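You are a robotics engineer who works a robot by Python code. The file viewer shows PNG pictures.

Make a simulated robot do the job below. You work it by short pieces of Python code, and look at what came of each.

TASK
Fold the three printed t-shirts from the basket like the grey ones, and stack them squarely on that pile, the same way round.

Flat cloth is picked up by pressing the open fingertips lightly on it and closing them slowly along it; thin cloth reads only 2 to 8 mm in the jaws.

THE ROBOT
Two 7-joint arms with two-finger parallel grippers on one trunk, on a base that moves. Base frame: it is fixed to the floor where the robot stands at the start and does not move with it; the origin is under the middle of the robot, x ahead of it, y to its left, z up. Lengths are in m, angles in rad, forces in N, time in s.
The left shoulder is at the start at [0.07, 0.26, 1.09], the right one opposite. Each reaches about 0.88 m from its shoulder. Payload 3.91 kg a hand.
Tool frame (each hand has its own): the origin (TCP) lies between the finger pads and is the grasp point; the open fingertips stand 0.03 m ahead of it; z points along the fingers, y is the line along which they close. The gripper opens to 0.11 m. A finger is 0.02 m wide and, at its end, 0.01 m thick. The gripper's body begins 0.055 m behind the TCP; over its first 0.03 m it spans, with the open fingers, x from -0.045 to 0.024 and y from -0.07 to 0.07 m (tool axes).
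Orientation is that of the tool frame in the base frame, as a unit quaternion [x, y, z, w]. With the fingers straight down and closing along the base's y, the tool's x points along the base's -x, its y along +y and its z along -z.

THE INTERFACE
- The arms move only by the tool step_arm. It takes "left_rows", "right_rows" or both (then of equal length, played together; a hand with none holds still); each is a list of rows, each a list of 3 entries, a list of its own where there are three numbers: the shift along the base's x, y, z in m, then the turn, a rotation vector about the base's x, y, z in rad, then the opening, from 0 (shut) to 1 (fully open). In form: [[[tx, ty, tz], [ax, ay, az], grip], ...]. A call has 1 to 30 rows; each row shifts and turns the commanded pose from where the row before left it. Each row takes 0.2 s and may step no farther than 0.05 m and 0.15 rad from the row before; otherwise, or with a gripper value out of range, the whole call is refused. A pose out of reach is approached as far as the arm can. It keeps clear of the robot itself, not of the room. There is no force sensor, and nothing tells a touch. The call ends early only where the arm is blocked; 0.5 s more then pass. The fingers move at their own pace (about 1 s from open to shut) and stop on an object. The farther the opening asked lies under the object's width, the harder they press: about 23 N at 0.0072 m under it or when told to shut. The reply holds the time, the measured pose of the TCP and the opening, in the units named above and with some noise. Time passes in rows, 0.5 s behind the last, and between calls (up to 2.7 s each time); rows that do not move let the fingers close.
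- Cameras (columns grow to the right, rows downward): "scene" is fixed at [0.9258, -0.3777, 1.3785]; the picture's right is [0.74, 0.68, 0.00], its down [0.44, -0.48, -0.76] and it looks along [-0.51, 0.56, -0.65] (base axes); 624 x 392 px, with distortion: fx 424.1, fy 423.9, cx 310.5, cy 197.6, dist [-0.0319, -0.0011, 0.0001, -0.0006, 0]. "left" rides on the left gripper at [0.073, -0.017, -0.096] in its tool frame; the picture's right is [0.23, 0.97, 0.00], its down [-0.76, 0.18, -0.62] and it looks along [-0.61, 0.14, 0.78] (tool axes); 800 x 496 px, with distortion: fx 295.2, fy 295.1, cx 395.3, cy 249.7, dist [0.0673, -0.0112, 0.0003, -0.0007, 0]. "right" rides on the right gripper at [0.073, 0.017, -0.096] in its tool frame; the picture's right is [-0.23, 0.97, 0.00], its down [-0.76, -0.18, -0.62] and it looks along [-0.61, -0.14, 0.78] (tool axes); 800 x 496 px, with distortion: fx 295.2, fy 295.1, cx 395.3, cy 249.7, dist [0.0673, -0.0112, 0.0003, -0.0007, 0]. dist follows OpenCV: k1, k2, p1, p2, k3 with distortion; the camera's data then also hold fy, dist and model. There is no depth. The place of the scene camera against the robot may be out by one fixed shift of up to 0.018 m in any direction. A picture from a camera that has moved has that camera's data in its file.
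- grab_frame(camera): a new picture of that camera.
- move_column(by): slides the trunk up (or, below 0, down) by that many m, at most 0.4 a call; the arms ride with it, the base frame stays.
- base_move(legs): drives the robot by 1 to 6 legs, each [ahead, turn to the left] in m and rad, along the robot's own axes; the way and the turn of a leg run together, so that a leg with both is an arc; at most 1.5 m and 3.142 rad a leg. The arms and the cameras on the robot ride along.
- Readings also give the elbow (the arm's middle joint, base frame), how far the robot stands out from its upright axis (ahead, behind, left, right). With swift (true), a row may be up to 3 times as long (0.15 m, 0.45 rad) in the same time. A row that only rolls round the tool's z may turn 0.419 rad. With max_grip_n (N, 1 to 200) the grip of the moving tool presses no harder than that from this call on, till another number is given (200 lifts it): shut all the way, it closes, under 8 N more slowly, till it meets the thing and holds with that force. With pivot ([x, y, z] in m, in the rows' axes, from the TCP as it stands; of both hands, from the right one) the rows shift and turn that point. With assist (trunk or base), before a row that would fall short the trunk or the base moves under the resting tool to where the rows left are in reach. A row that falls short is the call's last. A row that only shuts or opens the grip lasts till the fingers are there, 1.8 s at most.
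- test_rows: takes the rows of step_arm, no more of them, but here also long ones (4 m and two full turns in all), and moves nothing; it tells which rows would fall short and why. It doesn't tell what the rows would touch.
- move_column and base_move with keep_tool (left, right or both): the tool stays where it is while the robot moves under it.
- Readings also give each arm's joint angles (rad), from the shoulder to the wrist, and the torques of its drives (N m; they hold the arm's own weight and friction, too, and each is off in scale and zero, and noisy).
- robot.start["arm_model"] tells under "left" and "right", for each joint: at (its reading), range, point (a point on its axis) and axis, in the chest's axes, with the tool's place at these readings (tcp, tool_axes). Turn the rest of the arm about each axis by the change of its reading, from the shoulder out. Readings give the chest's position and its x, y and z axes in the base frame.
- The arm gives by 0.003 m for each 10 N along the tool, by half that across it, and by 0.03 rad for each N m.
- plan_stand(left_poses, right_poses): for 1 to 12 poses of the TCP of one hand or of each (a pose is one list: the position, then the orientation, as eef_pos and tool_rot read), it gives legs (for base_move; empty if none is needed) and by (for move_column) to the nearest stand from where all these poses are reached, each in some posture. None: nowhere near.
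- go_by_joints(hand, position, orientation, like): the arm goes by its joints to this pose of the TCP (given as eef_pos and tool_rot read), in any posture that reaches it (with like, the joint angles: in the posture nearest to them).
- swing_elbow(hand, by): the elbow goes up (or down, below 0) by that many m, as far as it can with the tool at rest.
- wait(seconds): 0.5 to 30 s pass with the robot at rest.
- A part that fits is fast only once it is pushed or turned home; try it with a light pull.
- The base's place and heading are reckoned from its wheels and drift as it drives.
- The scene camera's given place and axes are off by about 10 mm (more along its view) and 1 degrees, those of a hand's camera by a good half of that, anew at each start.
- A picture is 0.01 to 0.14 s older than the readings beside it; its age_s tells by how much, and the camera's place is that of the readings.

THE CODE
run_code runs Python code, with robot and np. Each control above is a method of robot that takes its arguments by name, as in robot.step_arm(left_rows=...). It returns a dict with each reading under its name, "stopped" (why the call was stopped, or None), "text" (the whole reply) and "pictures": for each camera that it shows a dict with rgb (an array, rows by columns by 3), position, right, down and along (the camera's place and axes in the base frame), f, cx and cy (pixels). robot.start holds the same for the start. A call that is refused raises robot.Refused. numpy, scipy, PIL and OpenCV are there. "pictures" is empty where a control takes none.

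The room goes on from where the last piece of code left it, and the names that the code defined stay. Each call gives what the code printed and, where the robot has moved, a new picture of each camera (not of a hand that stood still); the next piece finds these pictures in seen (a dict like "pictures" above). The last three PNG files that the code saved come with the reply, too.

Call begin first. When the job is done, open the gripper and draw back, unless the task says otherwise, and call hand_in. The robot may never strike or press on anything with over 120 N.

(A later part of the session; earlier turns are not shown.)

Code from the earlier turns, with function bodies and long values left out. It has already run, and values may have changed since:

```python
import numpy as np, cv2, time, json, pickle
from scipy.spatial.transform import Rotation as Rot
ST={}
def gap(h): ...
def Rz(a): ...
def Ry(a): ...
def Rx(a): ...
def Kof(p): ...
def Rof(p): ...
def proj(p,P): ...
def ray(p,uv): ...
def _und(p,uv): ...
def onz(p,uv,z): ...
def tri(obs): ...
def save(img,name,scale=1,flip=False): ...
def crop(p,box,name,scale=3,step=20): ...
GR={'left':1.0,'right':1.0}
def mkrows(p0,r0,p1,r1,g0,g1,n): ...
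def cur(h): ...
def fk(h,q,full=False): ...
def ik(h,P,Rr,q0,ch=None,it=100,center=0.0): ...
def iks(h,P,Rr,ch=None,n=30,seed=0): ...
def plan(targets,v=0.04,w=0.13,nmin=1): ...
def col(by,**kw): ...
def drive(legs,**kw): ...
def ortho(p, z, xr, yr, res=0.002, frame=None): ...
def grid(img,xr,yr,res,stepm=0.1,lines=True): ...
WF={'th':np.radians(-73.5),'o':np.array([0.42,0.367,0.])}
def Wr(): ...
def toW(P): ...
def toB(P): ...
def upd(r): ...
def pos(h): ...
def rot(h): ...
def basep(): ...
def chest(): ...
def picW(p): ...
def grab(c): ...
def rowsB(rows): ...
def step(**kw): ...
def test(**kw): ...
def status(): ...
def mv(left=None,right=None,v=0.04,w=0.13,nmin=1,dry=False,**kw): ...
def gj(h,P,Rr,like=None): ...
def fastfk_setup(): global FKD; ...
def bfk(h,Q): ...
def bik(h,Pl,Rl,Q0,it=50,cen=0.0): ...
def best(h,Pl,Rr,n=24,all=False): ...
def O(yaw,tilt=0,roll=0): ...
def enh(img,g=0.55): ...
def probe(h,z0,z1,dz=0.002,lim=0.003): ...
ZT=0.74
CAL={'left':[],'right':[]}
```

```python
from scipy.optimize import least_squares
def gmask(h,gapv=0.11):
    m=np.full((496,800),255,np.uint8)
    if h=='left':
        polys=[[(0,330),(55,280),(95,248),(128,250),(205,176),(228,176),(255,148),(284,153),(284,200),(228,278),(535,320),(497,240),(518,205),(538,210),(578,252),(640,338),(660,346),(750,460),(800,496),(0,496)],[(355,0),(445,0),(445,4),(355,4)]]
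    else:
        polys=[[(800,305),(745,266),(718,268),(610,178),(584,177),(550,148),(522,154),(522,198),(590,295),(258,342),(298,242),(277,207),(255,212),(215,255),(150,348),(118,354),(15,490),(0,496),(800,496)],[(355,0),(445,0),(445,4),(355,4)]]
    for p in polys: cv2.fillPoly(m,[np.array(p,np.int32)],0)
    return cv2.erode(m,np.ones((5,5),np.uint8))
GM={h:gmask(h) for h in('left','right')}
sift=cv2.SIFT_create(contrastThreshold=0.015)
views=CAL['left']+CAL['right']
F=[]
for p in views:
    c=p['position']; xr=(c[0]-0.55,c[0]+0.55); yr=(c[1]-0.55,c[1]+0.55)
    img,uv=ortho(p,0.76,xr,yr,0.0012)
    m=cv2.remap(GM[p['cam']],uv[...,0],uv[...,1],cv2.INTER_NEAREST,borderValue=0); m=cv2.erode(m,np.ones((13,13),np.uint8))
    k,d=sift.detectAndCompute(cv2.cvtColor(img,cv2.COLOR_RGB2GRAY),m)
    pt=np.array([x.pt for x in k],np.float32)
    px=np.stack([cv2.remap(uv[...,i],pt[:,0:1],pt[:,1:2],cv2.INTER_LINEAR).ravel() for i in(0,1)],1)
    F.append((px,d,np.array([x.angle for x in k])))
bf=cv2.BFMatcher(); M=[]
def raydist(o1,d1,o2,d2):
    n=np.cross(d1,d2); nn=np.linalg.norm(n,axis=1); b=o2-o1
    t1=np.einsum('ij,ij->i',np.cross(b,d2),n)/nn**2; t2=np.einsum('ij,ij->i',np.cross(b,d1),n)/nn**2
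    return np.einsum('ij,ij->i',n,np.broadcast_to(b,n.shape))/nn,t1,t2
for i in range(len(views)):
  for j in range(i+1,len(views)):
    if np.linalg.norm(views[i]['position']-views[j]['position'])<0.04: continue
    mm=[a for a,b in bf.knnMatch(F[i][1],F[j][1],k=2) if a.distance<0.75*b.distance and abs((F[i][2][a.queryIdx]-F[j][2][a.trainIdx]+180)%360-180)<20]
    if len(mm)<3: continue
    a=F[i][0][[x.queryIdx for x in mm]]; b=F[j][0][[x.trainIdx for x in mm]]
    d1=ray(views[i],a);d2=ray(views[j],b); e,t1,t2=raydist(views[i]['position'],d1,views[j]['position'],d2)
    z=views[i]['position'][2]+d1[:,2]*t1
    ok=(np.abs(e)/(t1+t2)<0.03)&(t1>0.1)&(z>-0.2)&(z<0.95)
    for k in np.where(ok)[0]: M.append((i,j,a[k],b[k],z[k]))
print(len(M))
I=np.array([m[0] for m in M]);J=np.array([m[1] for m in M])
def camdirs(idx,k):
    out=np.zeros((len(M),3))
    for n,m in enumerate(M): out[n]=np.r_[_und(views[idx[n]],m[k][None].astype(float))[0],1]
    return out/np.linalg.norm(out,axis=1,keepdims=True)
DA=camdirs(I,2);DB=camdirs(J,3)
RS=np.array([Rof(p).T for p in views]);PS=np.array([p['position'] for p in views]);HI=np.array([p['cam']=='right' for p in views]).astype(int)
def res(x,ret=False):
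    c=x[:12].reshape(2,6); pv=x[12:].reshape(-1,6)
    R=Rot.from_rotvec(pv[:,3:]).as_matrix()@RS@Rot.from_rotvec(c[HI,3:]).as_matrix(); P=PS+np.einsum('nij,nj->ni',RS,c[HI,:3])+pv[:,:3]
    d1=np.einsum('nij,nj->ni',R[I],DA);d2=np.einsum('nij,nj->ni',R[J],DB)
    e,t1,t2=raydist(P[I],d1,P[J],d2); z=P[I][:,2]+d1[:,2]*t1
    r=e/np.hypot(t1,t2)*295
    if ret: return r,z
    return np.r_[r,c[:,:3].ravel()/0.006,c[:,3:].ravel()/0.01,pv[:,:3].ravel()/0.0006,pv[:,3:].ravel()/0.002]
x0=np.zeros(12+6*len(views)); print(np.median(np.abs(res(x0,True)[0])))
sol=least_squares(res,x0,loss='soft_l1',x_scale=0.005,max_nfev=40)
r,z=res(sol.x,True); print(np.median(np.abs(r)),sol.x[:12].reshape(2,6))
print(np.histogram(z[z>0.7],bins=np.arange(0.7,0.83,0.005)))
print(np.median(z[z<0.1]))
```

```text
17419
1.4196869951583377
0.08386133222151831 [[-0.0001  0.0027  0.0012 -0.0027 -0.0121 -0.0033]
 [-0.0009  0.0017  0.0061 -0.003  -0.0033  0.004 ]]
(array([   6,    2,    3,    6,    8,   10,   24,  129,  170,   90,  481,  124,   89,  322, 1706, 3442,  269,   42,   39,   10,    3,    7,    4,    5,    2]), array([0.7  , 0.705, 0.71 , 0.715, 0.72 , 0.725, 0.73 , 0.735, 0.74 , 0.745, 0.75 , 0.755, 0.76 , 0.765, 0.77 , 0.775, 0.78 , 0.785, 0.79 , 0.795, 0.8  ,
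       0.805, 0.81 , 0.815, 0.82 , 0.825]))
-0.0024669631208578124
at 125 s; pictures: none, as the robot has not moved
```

```python
CC={'left':sol.x[:6].copy(),'right':sol.x[6:12].copy()}
def fixcam(q):
    if q['cam'] in CC and not q.get('fixed'):
        c=CC[q['cam']]; R=Rof(q).T; q=dict(q); q['position']=q['position']+R@c[:3]; R=R@Rot.from_rotvec(c[3:]).as_matrix()
        q['right'],q['down'],q['along']=R.T; q['fixed']=True
    return q
_grab=grab
def grab(c): return fixcam(_grab(c))
def top(p,xr,yr,name=None,z=None,res=0.001,stepm=0.05,lines=True,mask=True):
    ps=p if isinstance(p,list) else [p]; z=ZT+0.003 if z is None else z
    acc=None
    for q in ps:
        img,uv=ortho(q,z,xr,yr,res)
        m=cv2.remap(GM[q['cam']],uv[...,0],uv[...,1],cv2.INTER_NEAREST,borderValue=0) if (mask and q['cam'] in GM) else np.full(img.shape[:2],255,np.uint8)
        if len(ps)==1: acc=img; break
        xs=np.arange(xr[1],xr[0],-res)[:,None]; ys=np.arange(yr[1],yr[0],-res)[None]
        d2=(xs-q['position'][0])**2+(ys-q['position'][1])**2+(z-q['position'][2])**2
        w=(np.minimum(cv2.distanceTransform(m,cv2.DIST_L2,3),20)/20)/d2**6
        if acc is None: acc=np.zeros(img.shape); W=np.zeros(img.shape[:2])
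        acc+=img*w[...,None]; W+=w
    if len(ps)>1: acc=(acc/(W[...,None]+1e-9)).astype(np.uint8)
    if name: grid(acc,xr,yr,res,stepm,lines).save(name)
    return acc
top(fixcam(CAL['left'][1]),(0.0,0.4),(1.05,1.5),'a.png',z=0.772,res=0.0005)
top(fixcam(CAL['left'][7]),(0.0,0.4),(1.05,1.5),'b.png',z=0.772,res=0.0005)
pickle.dump((CC,WF),open('cal.pkl','wb'))
```

```text
at 125 s; pictures: a.png, b.png
```

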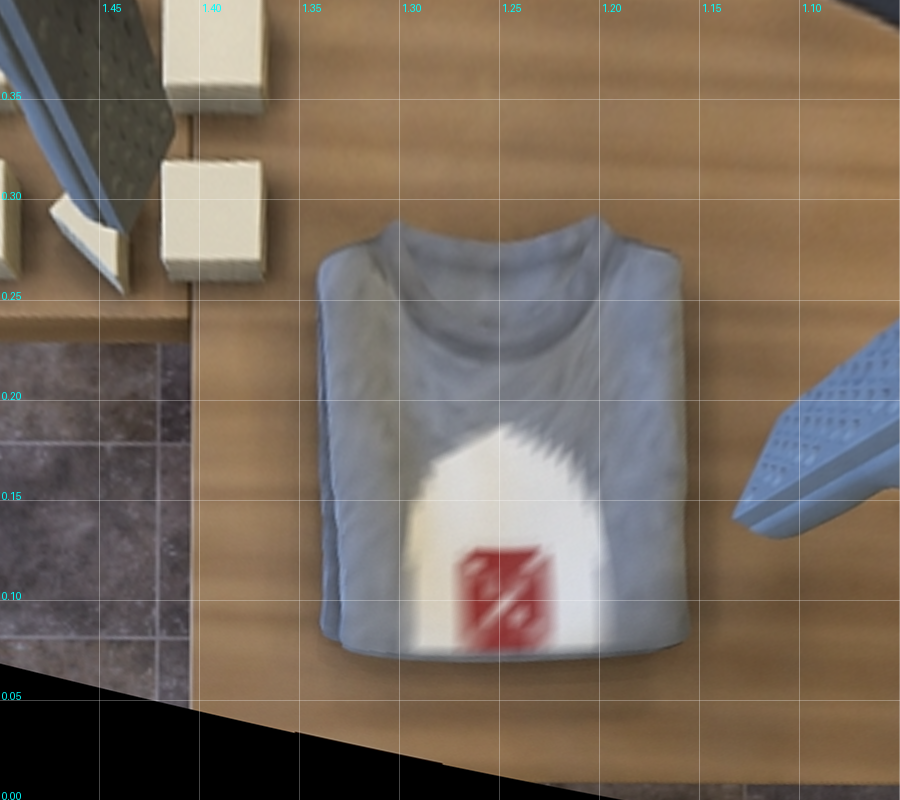

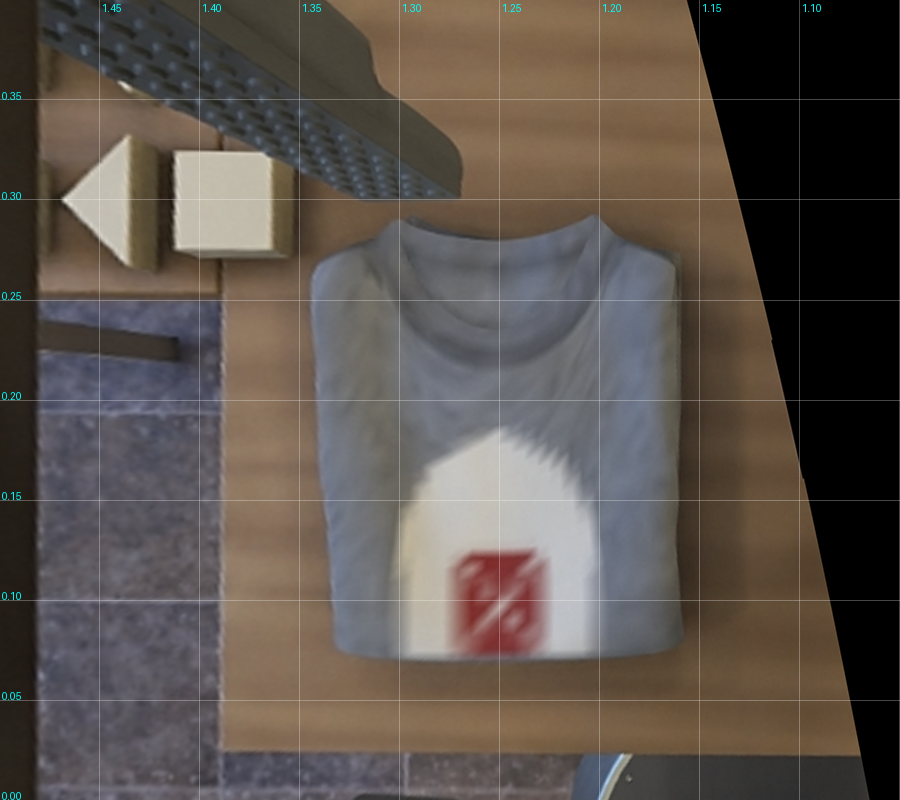

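```python
PILE0=dict(x=(0.071,0.285),y=(1.158,1.340))
mv(left=([0.12,1.3,1.05],O(-90,0)),right=([0.12,0.83,1.05],O(90,0)))
def goto(x,y,hd=0):
    b=basep(); d=np.array([x,y])-b[:2]; L=np.linalg.norm(d); legs=[]; a=b[2]
    if L>0.008:
        th=np.degrees(np.arctan2(d[1],d[0])); t=(th-a+180)%360-180
        if abs(t)>100: t=(t+360)%360-180; L=-L
        legs+=[[0,np.radians(t)],[L,0]]; a+=t
    legs+=[[0,np.radians((hd-a+180)%360-180)]]
    legs=[l for l in legs if abs(l[0])>1e-3 or abs(l[1])>2e-3]
    if legs: drive(legs)
    print('base',basep())
goto(-0.33,0.66,0)
status()
```

```text
base [-0.3205  0.6688  0.3906]
left [0.1622 0.9056 1.0476] z [ 0.  0. -1.] y [1.   0.01 0.  ] gap 0.11 q [ 2.33  0.51 -2.13  1.95 -1.19  0.55  1.36] elb [0.01 1.09 1.36]
right [0.169  0.4331 1.0502] z [-0. -0. -1.] y [-1.   -0.01  0.  ] gap 0.1101 q [ 2.29  0.52 -2.07  1.92 -1.27  0.54  1.32] elb [0.01 0.24 1.35]
base [-0.3205  0.6688  0.3906] chest z 1.1365 t 136.8 stopped None
at 137 s; pictures: scene, right, left
```

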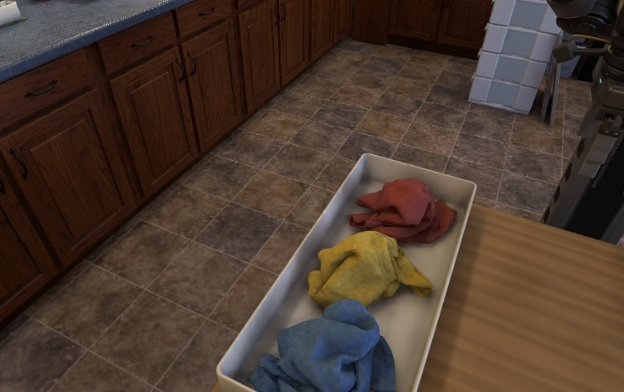

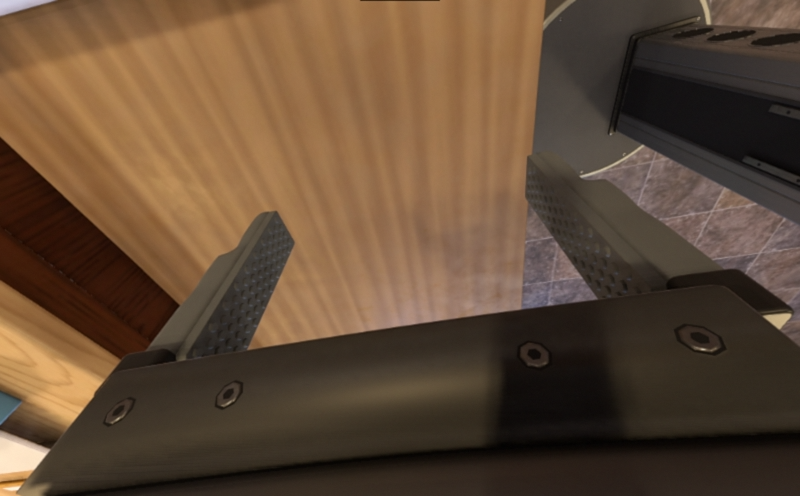

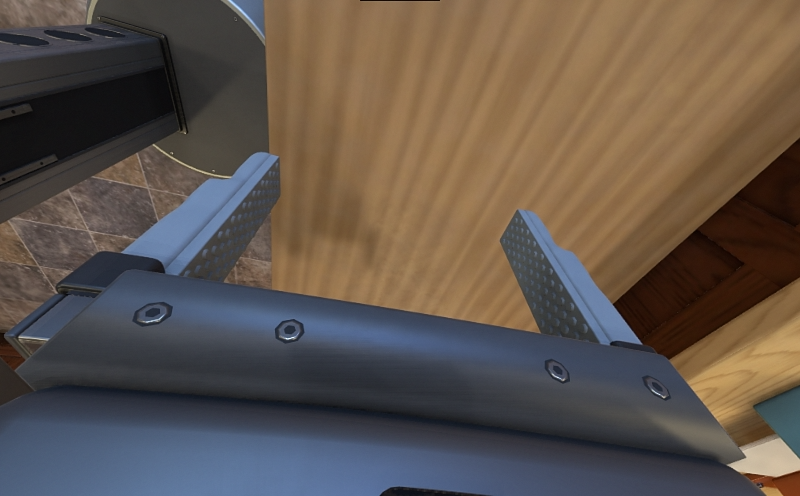

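```python
mv(right=([0.17,0.10,1.0],O(80,-10)))
A=grab('right')
mv(right=([0.22,0.13,0.97],O(50,-12)))
B=grab('right')
status()
top(A,(-0.05,0.5),(-0.1,0.4),'a.png',z=0.77,res=0.0006)
top(B,(-0.05,0.5),(-0.1,0.4),'b.png',z=0.77,res=0.0006)
```

```text
left [0.1621 0.9054 1.0476] z [ 0.01 -0.   -1.  ] y [1.   0.01 0.01] gap 0.11 q [ 2.33  0.51 -2.13  1.95 -1.19  0.55  1.36] elb [0.01 1.09 1.36]
right [0.2216 0.1316 0.9691] z [-0.14 -0.16 -0.98] y [-0.76  0.65  0.  ] gap 0.1101 q [ 2.13  0.72 -2.48  1.24 -1.42  0.46  1.04] elb [0.02 0.17 1.27]
base [-0.3206  0.6688  0.3906] chest z 1.1369 t 141.4 stopped None
at 141 s; pictures: scene, right, a.png, b.png
```

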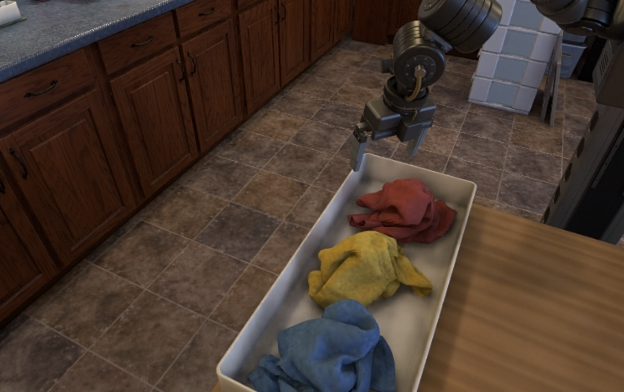

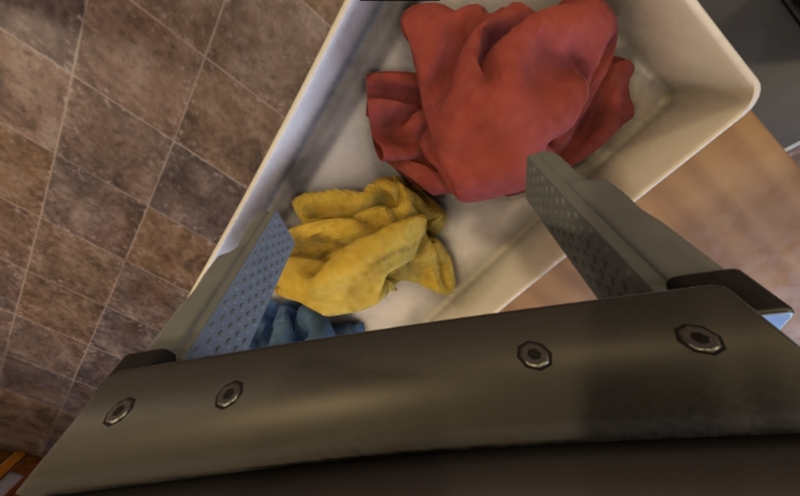

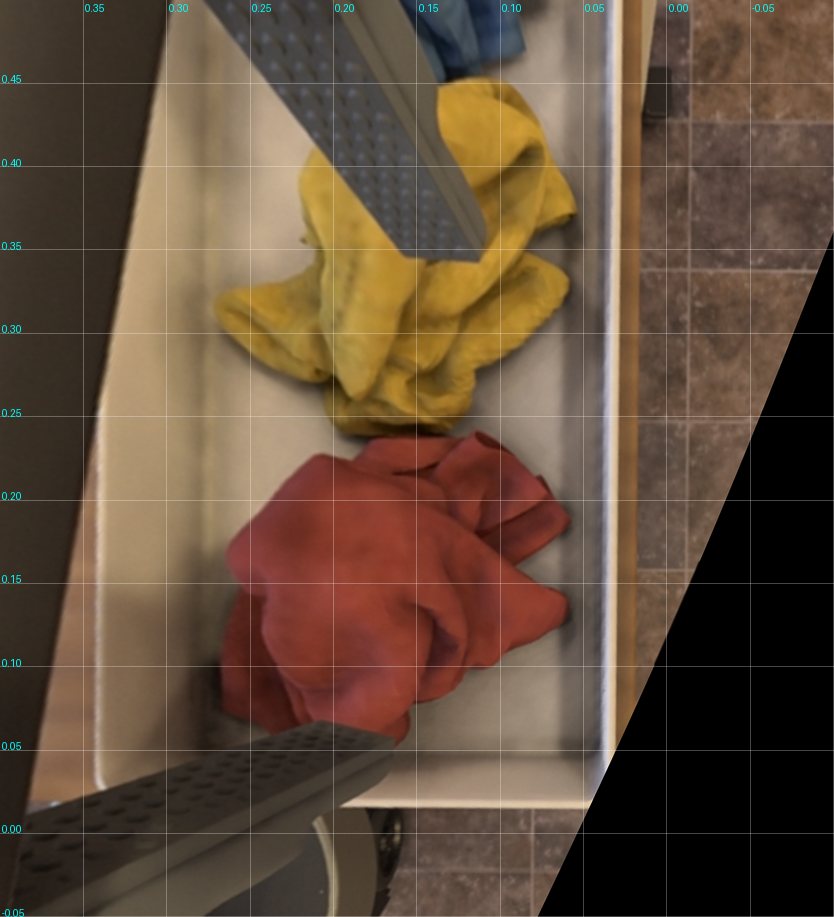

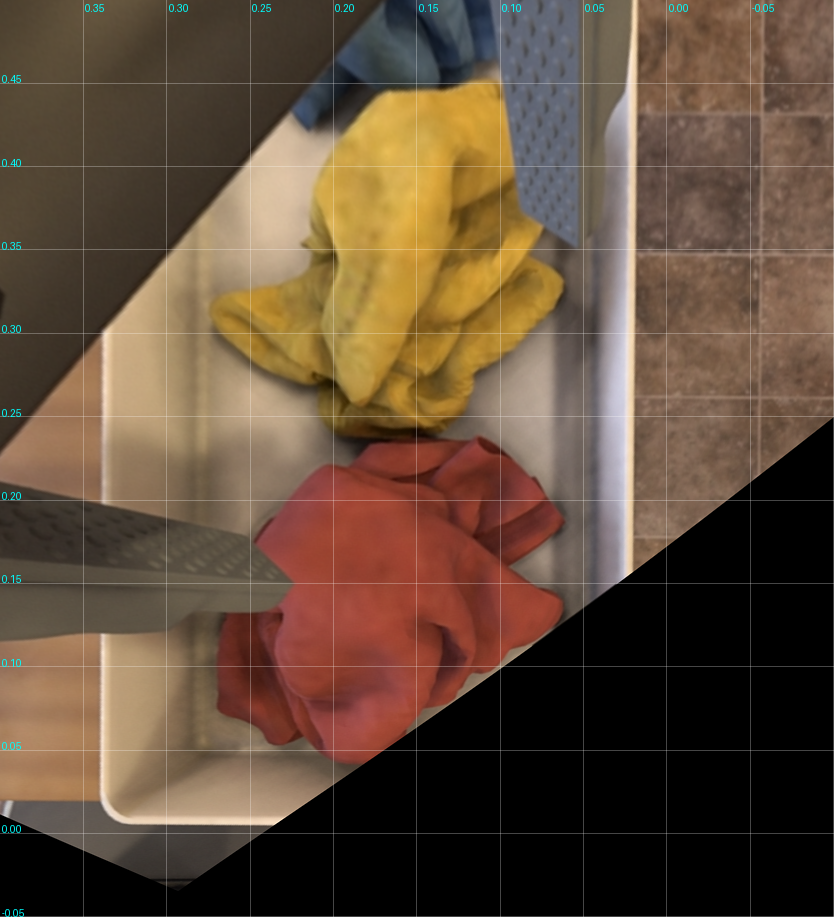

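```python
def grip(h,g,n=1,**kw):
    hs=[h] if isinstance(h,str) else h
    rows={x+'_rows':[[[0,0,0],[0,0,0],GR[x]+(g-GR[x])*(i+1)/n] for i in range(n)] for x in hs}
    r=step(**rows,**kw)
    for x in hs: GR[x]=g
    print('gap',[gap(x) for x in hs]); return r
mv(right=([0.15,0.17,0.88],O(90,0),0.7))
mv(right=([0.15,0.17,0.80],O(90,0),0.7),v=0.02)
t0=time.time()
grip('right',0,4)
mv(right=([0.15,0.2,1.0]),) if False else None
mv(right=([0.15,0.20,1.05],),v=0.03)
print(time.time()-t0); status()
```

```text
gap [0.0088]
91.98322319984436
left [0.1629 0.9053 1.0485] z [ 0. -0. -1.] y [1.   0.01 0.  ] gap 0.11 q [ 2.33  0.51 -2.13  1.95 -1.19  0.54  1.36] elb [0.01 1.09 1.36]
right [0.1502 0.1996 1.0499] z [ 0.  0. -1.] y [-1. -0. -0.] gap 0.0087 q [ 2.49  0.92 -2.4   1.77 -1.43  0.49  0.67] elb [-0.08  0.12  1.32]
base [-0.3206  0.6688  0.3906] chest z 1.1401 t 149.6 stopped None
at 150 s; pictures: scene, right
```

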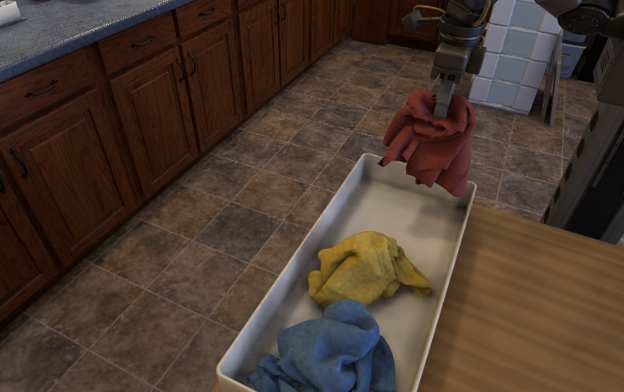

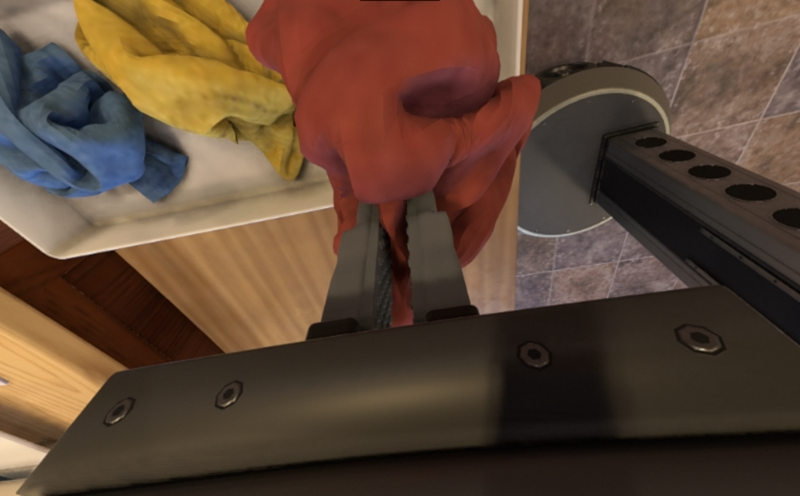

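```python
T0=[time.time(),ST['time']]
def tick():
    print('wall %.0f sim %.1f'%(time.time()-T0[0],ST['time']-T0[1]),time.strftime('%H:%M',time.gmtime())); T0[:]=[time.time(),ST['time']]
mv(right=([0.2,0.55,1.10],O(90,0)),left=([0.2,0.85,0.98],O(-100,35)),v=0.045)
tick(); status()
A=grab('left'); save(A,'a.png',1.5,True)
```

```text
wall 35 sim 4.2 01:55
left [0.1996 0.8499 0.9788] z [-0.1  -0.57 -0.82] y [ 0.98 -0.18  0.  ] gap 0.11 q [ 1.97  0.72 -2.02  1.79 -0.77  0.6   1.09] elb [0.03 1.16 1.25]
right [0.2008 0.5511 1.1001] z [ 0.  0. -1.] y [-1. -0. -0.] gap 0.0087 q [ 2.33  0.2  -2.07  1.63 -1.2   0.72  1.39] elb [0.03 0.36 1.39]
base [-0.3206  0.6688  0.3906] chest z 1.1411 t 153.8 stopped None
at 154 s; pictures: scene, right, left, a.png
```

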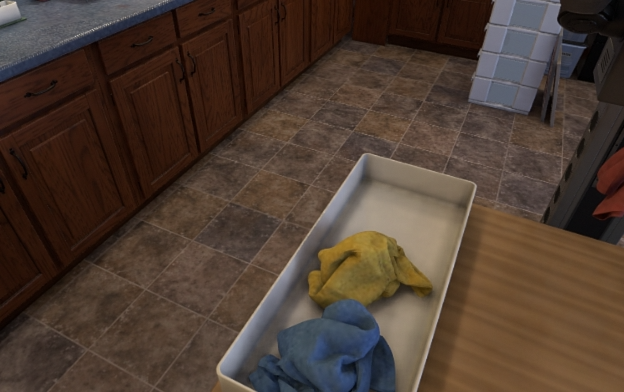

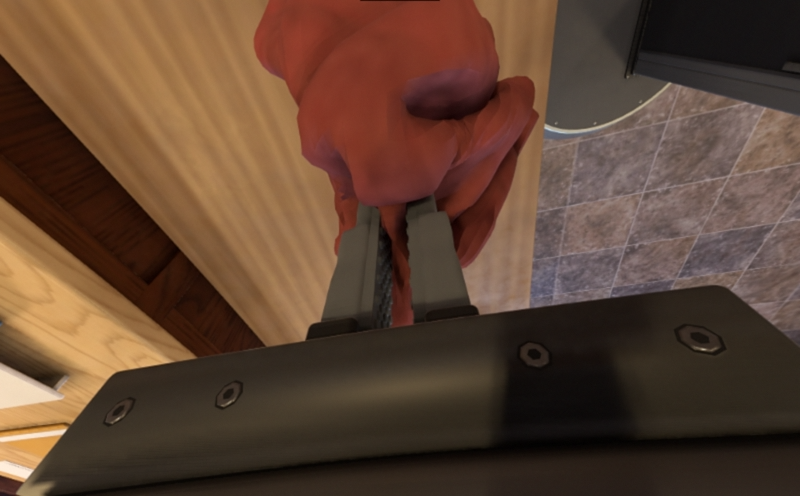

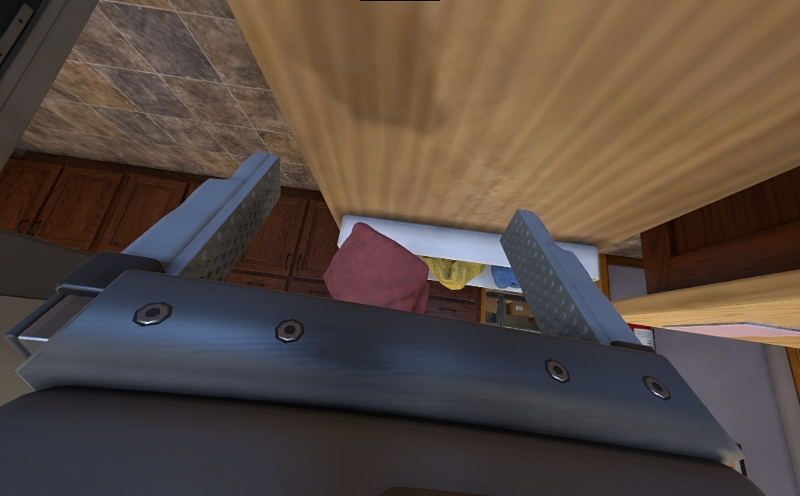

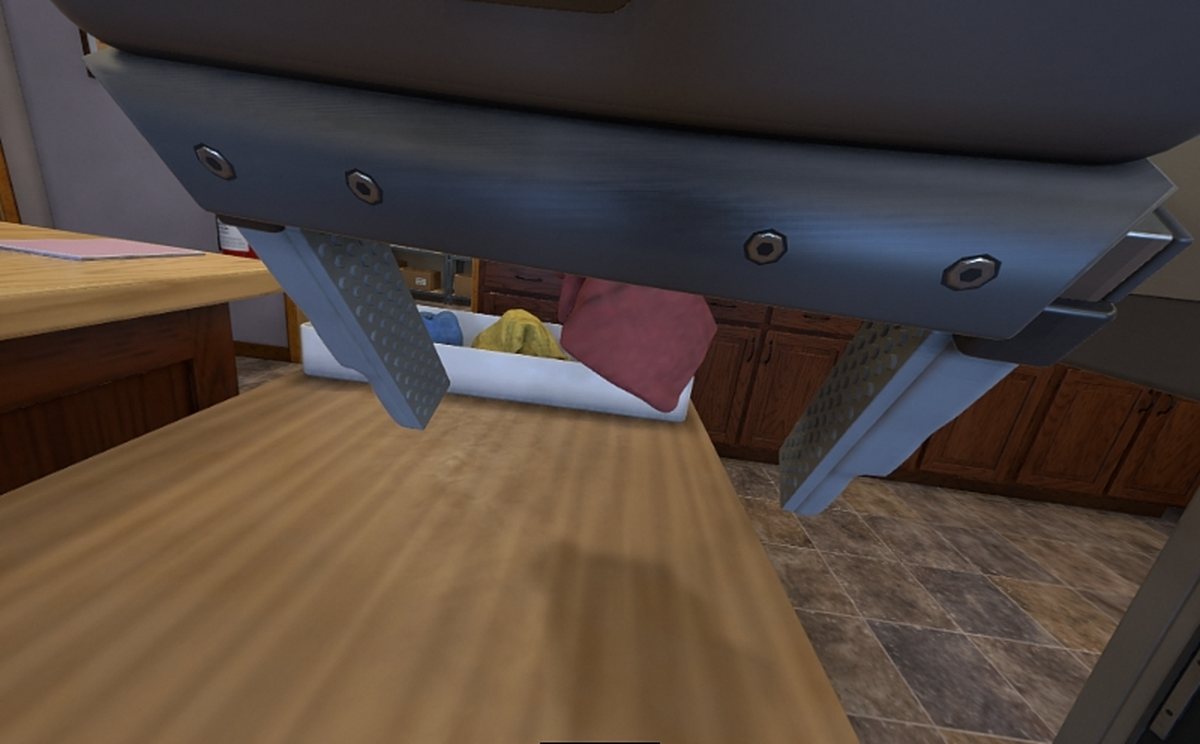

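```python
mv(left=([0.2,0.80,1.0],O(-100,62)))
A=grab('left'); save(enh(A['rgb'][60:340,220:580],0.75),'a.png',3,True)
mv(right=(None,O(180,0)),w=0.14)
B=grab('left'); save(enh(B['rgb'][60:340,220:580],0.75),'b.png',3,True)
tick(); status()
```

```text
wall 173 sim 8.5 01:58
left [0.1991 0.8001 0.9992] z [-0.15 -0.87 -0.47] y [ 0.99 -0.17  0.  ] gap 0.11 q [ 1.71  0.8  -1.84  1.76 -0.42  0.72  1.19] elb [0.03 1.18 1.17]
right [0.2003 0.5479 1.1011] z [-0. -0. -1.] y [-0. -1.  0.] gap 0.0086 q [ 2.43  0.15 -2.26  1.67 -0.97  0.8  -0.1 ] elb [0.01 0.37 1.42]
base [-0.3206  0.6688  0.3906] chest z 1.1418 t 162.3 stopped None
at 162 s; pictures: scene, right, left, a.png, b.png
```

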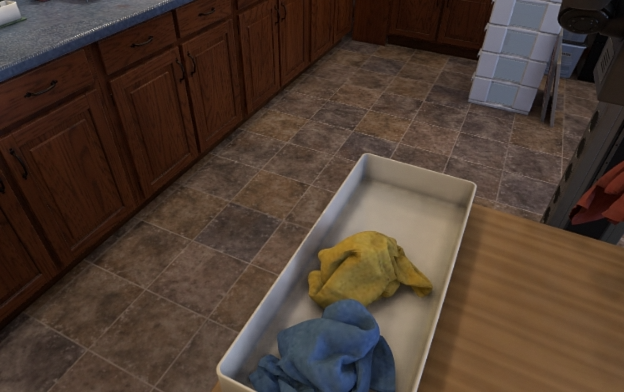

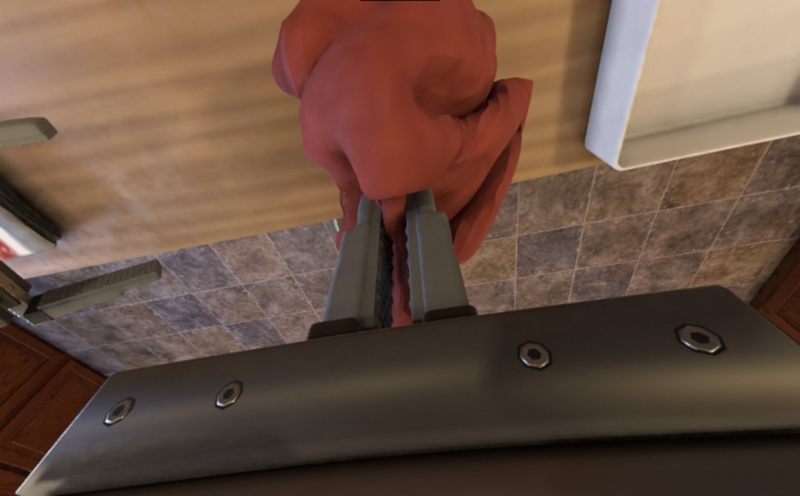

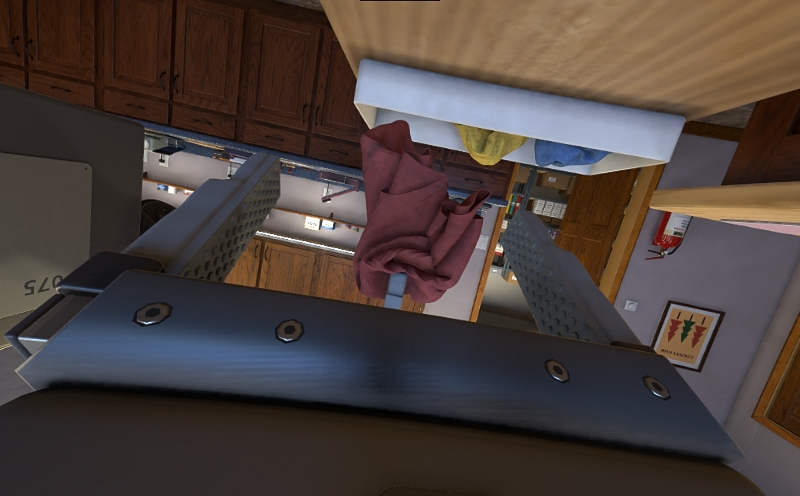

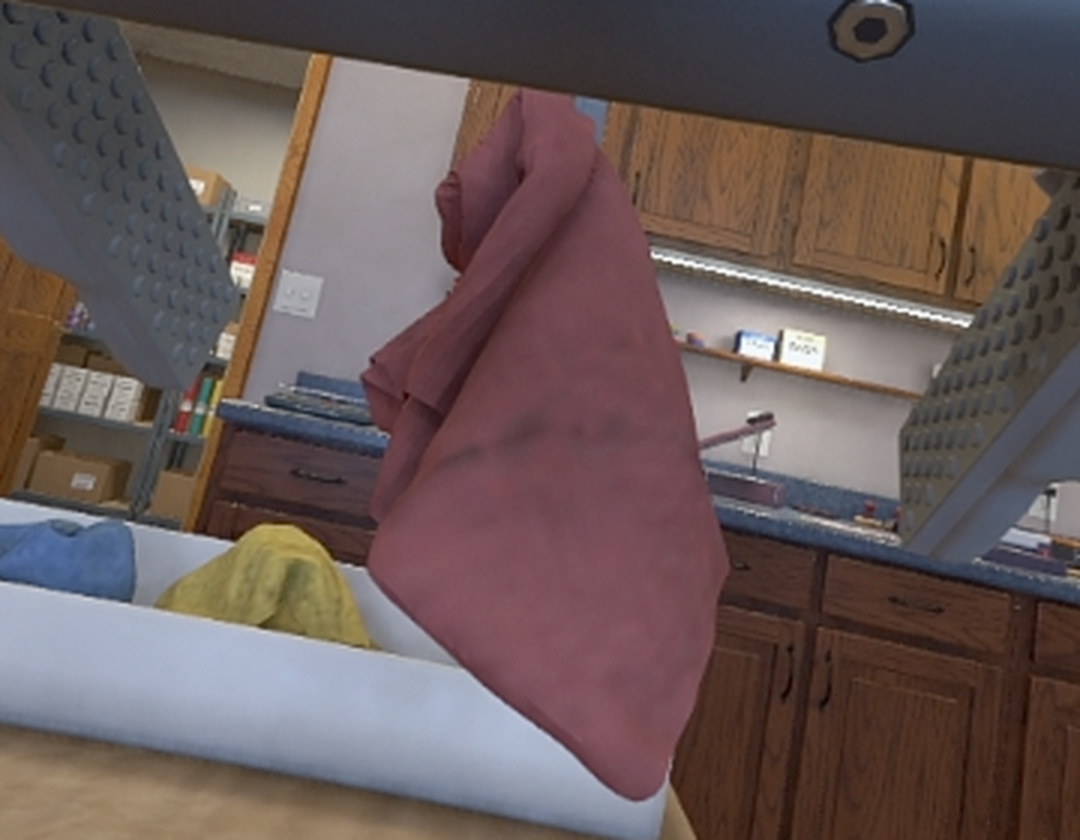

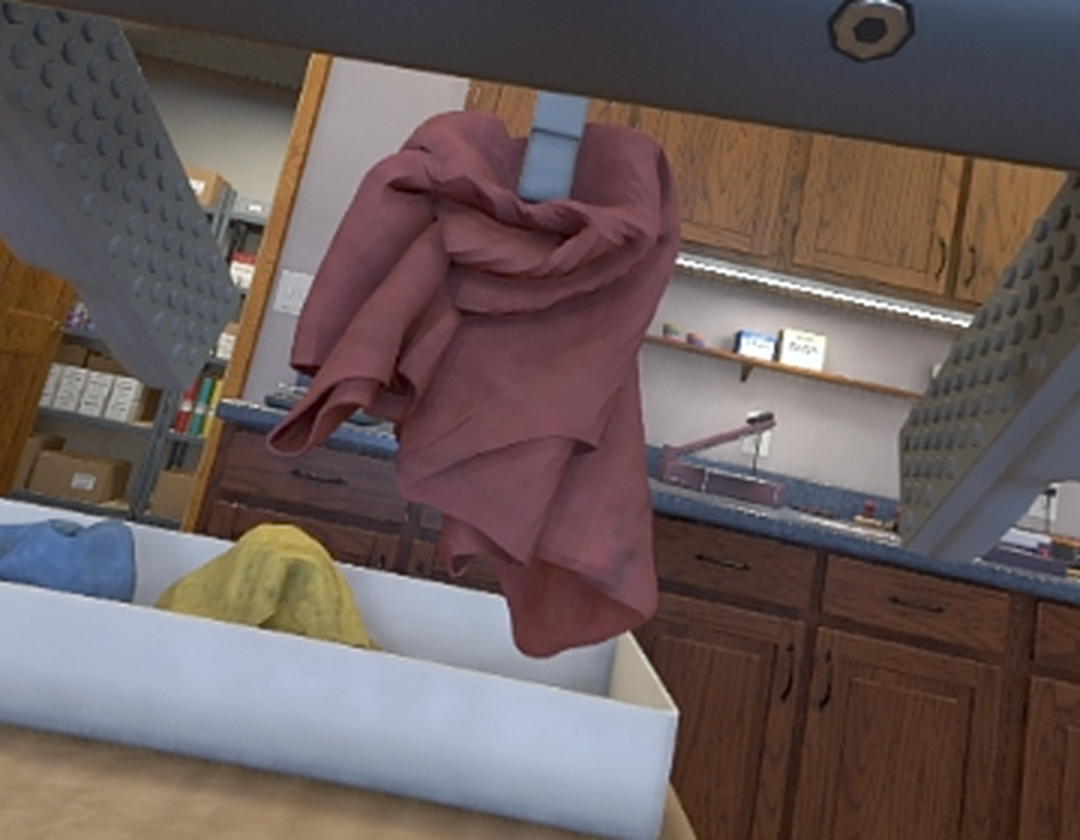

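```python
def unflip(uv,box,s):
    x0,y0,x1,y1=box; return (x1-0.5-uv[0]/s, y1-0.5-uv[1]/s)
def rotpic(p,c,Rr):
    q=dict(p); q['position']=Rr.apply(p['position']-c)+c
    for k in('right','down','along'): q[k]=Rr.apply(p[k])
    return q
bx=(220,60,580,340)
A2=rotpic(A,np.array([0.2,0.55,1.1]),Rz(90))
for a,b in [((640,800),(540,657)),((727,570),(655,610)),((370,570),(640,450))]:
    print(tri([(A2,unflip(a,bx,3)),(B,unflip(b,bx,3))]))
for a in [(640,800),(727,570),(370,570),(690,425),(440,465)]:
    d=ray(A2,unflip(a,bx,3))[0];o=A2['position']
    P=np.array([o+d*t for t in (0.24,0.27,0.3,0.33,0.36)]); uv=proj(B,P)
    print(a,[ (tuple(x.round(3)),(int((580-u)*3),int((340-v)*3))) for x,(u,v) in zip(P,uv)].__repr__().replace('np.float64',''))
```

```text
(array([0.1538, 0.4757, 0.8766]), [0.0043, 0.0043])
(array([0.1074, 0.4763, 0.9333]), [0.0214, 0.0214])
(array([0.1389, 0.5788, 0.9564]), [0.0277, 0.0277])
(640, 800) [(((0.052), (0.501), (0.908)), (781, 657)), (((0.079), (0.494), (0.898)), (714, 663)), (((0.107), (0.488), (0.889)), (648, 668)), (((0.135), (0.481), (0.879)), (584, 674)), (((0.162), (0.474), (0.869)), (521, 680))]
(727, 570) [(((0.06), (0.487), (0.96)), (771, 531)), (((0.088), (0.478), (0.957)), (707, 523)), (((0.117), (0.47), (0.953)), (646, 515)), (((0.146), (0.462), (0.95)), (586, 508)), (((0.174), (0.453), (0.947)), (528, 501))]
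(370, 570) [(((0.066), (0.574), (0.942)), (821, 607)), (((0.095), (0.577), (0.936)), (745, 606)), (((0.125), (0.579), (0.931)), (666, 606)), (((0.154), (0.582), (0.925)), (586, 607)), (((0.184), (0.584), (0.92)), (504, 607))]
(690, 425) [(((0.065), (0.501), (0.993)), (782, 460)), (((0.094), (0.494), (0.994)), (718, 444)), (((0.123), (0.488), (0.995)), (655, 429)), (((0.152), (0.481), (0.996)), (595, 414)), (((0.182), (0.475), (0.997)), (537, 400))]
(440, 465) [(((0.07), (0.563), (0.97)), (811, 525)), (((0.1), (0.564), (0.968)), (737, 514)), (((0.13), (0.565), (0.966)), (662, 503)), (((0.16), (0.566), (0.964)), (587, 492)), (((0.19), (0.567), (0.962)), (511, 482))]
at 162 s; pictures: none, as the robot has not moved
```

```python
T0=[time.time(),ST['time']]
mv(right=([0.2,0.55,1.14],O(100,0)),w=0.14)
mv(right=([0.2,0.55,1.14],O(25,0)),left=([0.22,0.78,0.95],O(-90,62),0.8),w=0.14)
upd(robot.wait(seconds=0.5))
A=grab('left'); 
tip=Rz(25-180).apply(np.array([0.15,0.476,0.877])-[0.2,0.548,1.1])+pos('right'); print(tip,proj(A,tip))
crop(enh(A['rgb'],0.75),(220,60,580,340),'a.png',3)
tick(); status()
```

```text
[0.2152 0.6348 0.9169] [[383.0899 172.4094]]
wall 57 sim 6.9 01:59
left [0.2195 0.7802 0.9488] z [-0.   -0.88 -0.47] y [ 1. -0.  0.] gap 0.088 q [ 1.59  0.78 -1.83  1.77 -0.34  0.51  1.23] elb [0.04 1.17 1.14]
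right [0.2003 0.5484 1.1399] z [ 0. -0. -1.] y [-0.42  0.91 -0.  ] gap 0.0073 q [ 2.41  0.16 -2.11  1.56 -1.23  0.83  2.45] elb [0.01 0.37 1.41]
base [-0.3206  0.6688  0.3906] chest z 1.1418 t 169.2 stopped None
at 169 s; pictures: scene, right, left, a.png
```

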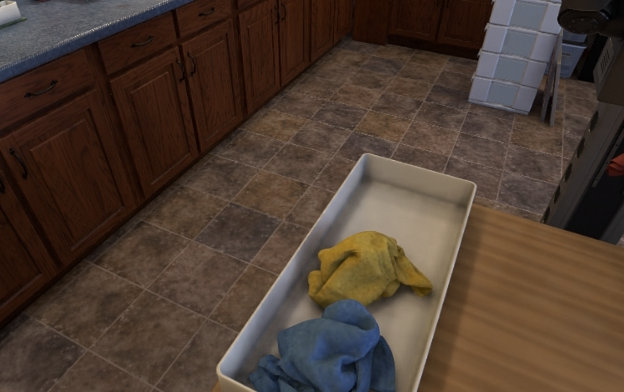

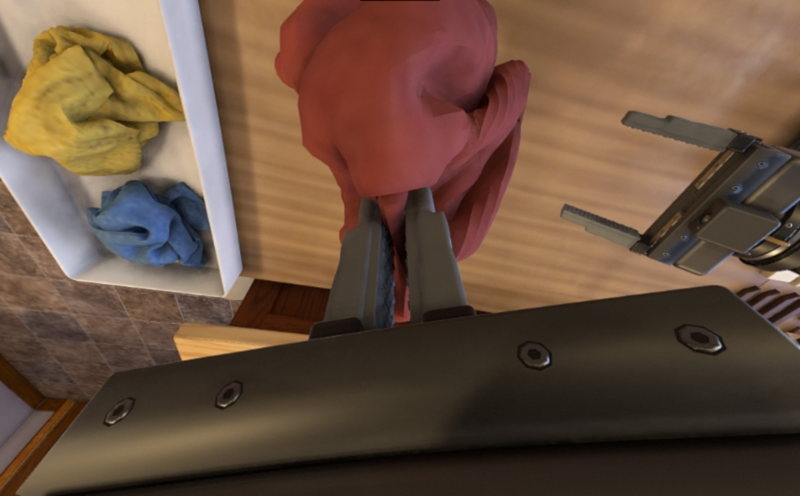

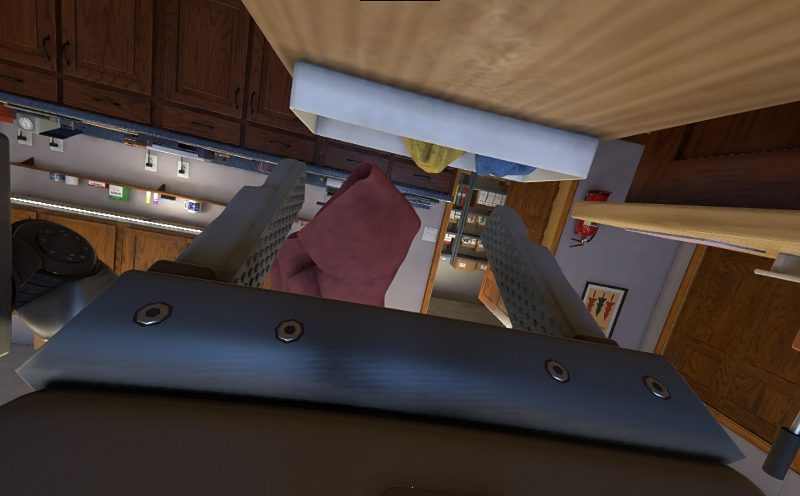

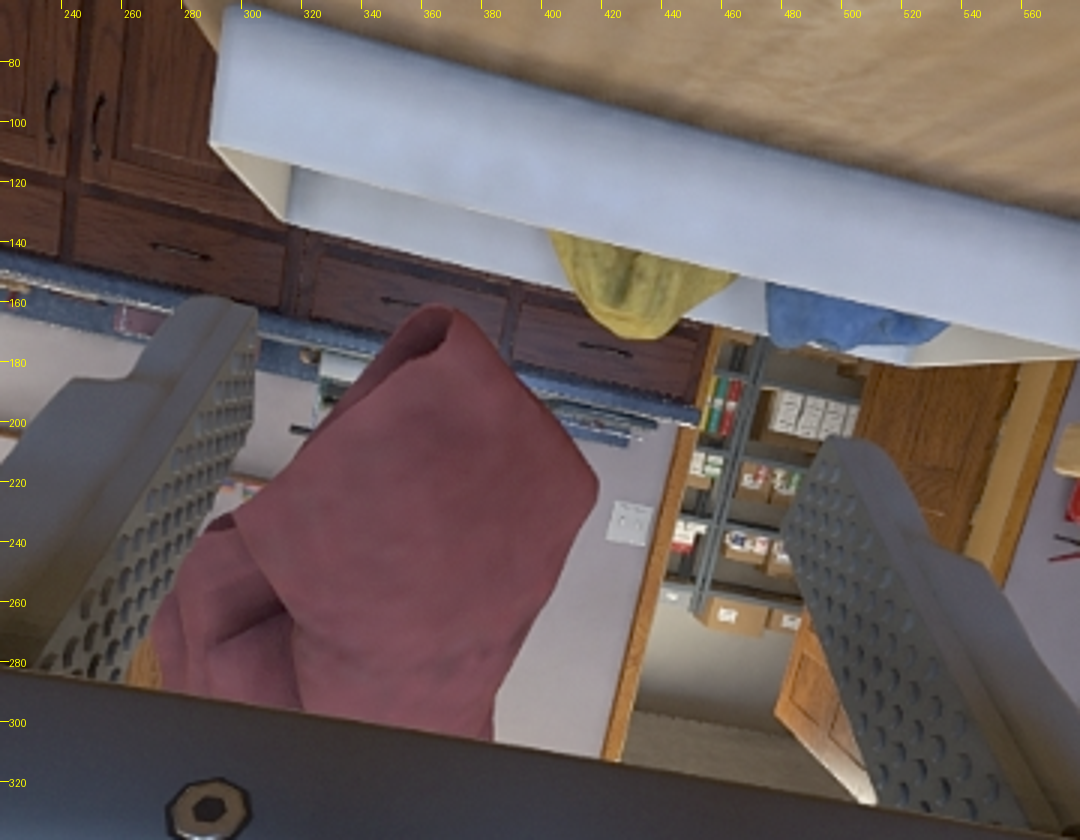

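```python
T0=[time.time(),ST['time']]
mv(left=([0.21,0.68,0.945],None,1.0))
B=grab('left')
mv(left=([0.21,0.615,0.945],None,1.0),v=0.03)
C=grab('left'); save(enh(B['rgb'],0.75),'a.png',1,True)
tick(); status()
```

```text
wall 44 sim 4.8 02:00
left [0.2093 0.6148 0.9437] z [-0.   -0.88 -0.47] y [ 1. -0.  0.] gap 0.1097 q [ 1.53  0.43 -1.77  1.72 -0.31  0.23  1.37] elb [0.1  1.06 1.12]
right [0.2001 0.5481 1.1401] z [ 0. -0. -1.] y [-0.42  0.91 -0.  ] gap 0.0073 q [ 2.42  0.16 -2.12  1.56 -1.22  0.83  2.46] elb [0.01 0.37 1.41]
base [-0.3206  0.6688  0.3906] chest z 1.1411 t 174.0 stopped None
at 174 s; pictures: scene, left, a.png
```

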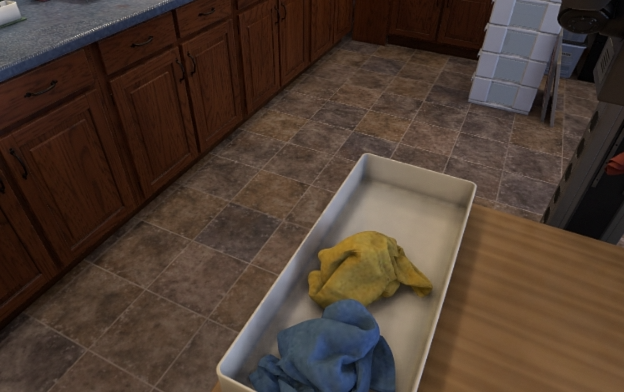

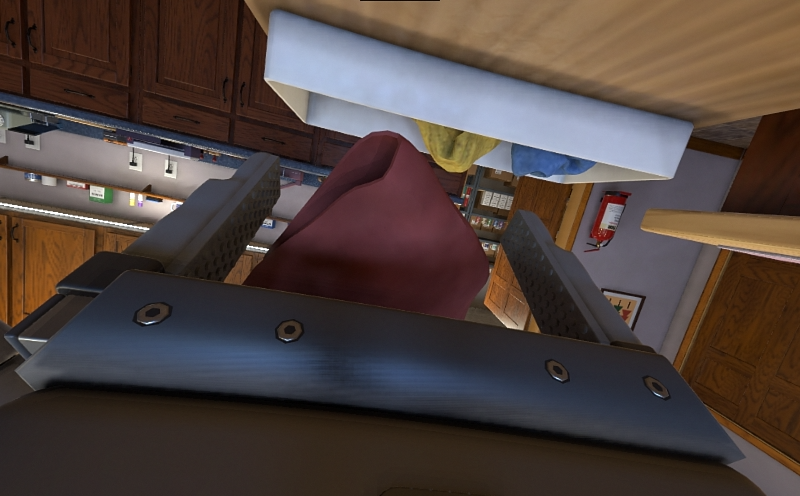

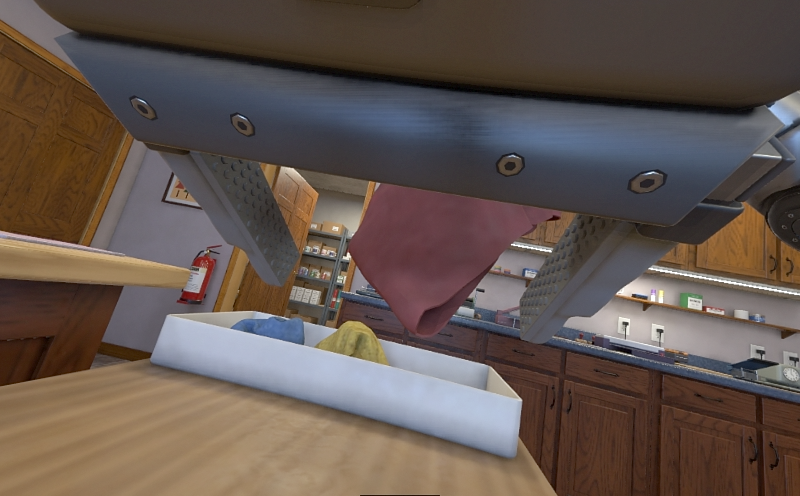

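```python
T0=[time.time(),ST['time']]
grip('left',0,2)
if gap('left')>0.001:
    mv(left=([0.21,0.66,1.02],),right=([0.2,0.5,1.14],))
    col(0.25)
    grip('right',1)
    mv(left=([0.22,0.70,1.36],O(-90,55)),right=([0.2,0.42,1.36],O(70,20)))
tick(); status()
```

```text
gap [0.0042]
gap [0.1098]
wall 173 sim 21.6 02:04
left [0.2198 0.6987 1.3594] z [ 0.   -0.82 -0.57] y [1. 0. 0.] gap 0.0042 q [ 1.88  0.59 -1.67  1.77 -0.58  0.48  1.56] elb [0.06 1.11 1.5 ]
right [0.2002 0.4193 1.3588] z [ 0.12  0.32 -0.94] y [-0.94  0.34 -0.  ] gap 0.1098 q [ 2.43  0.7  -2.2   1.86 -0.96  0.62  1.61] elb [-0.03  0.19  1.61]
base [-0.3206  0.6688  0.3906] chest z 1.3971 t 195.6 stopped None
at 196 s; pictures: scene, right, left
```

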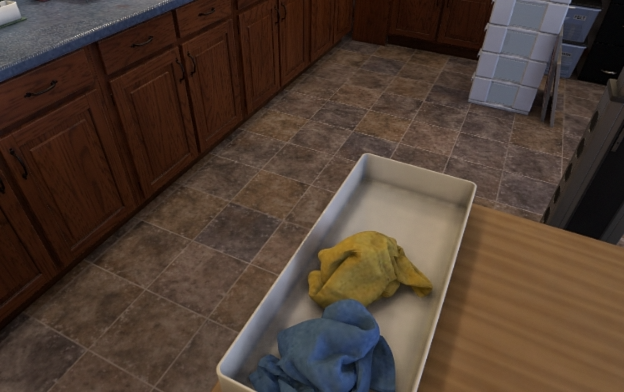

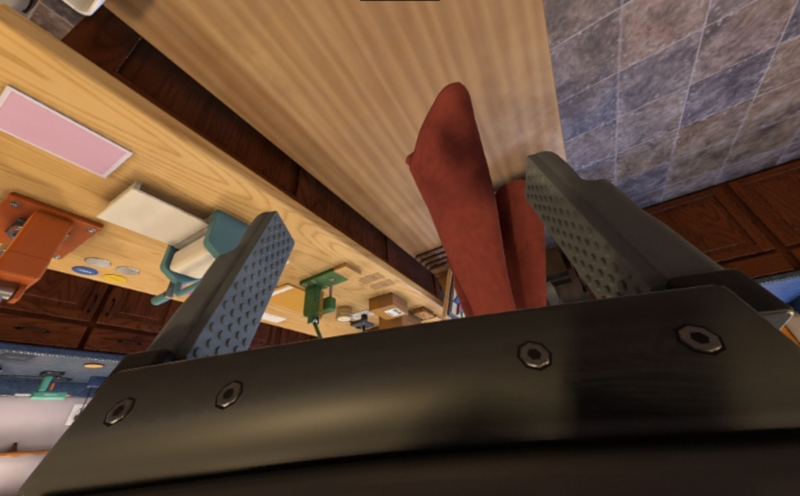

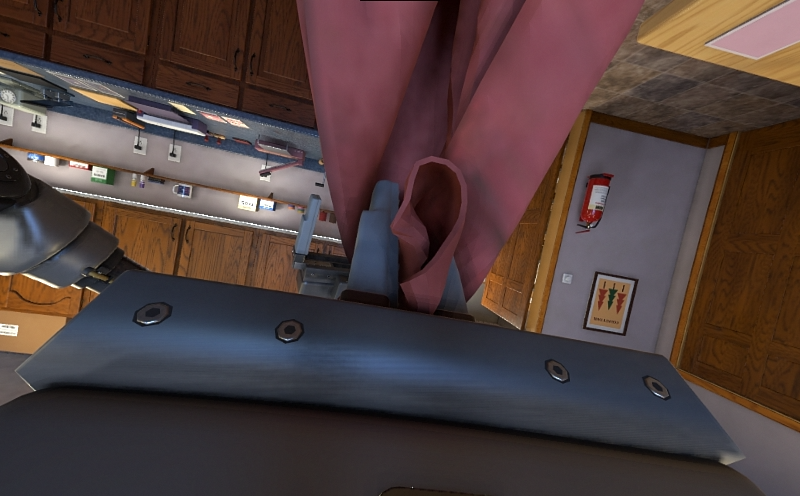

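```python
T0=[time.time(),ST['time']]
A=grab('right')
mv(right=([0.2,0.40,1.12],O(95,55)))
B=grab('right'); save(enh(B['rgb'][0:340,150:650],0.75),'a.png',2.4,True)
tick(); status()
```

```text
wall 28 sim 5.0 02:04
left [0.2169 0.7001 1.361 ] z [ 0.   -0.82 -0.57] y [1. 0. 0.] gap 0.0042 q [ 1.9   0.59 -1.69  1.77 -0.56  0.49  1.57] elb [0.06 1.11 1.5 ]
right [0.1992 0.3998 1.1221] z [-0.07  0.81 -0.58] y [-1.   -0.09 -0.  ] gap 0.1098 q [ 1.68  0.94 -2.18  1.63 -0.36  0.77  0.9 ] elb [-0.01  0.11  1.41]
base [-0.3206  0.6687  0.3906] chest z 1.3958 t 200.6 stopped None
at 201 s; pictures: scene, right, a.png
```

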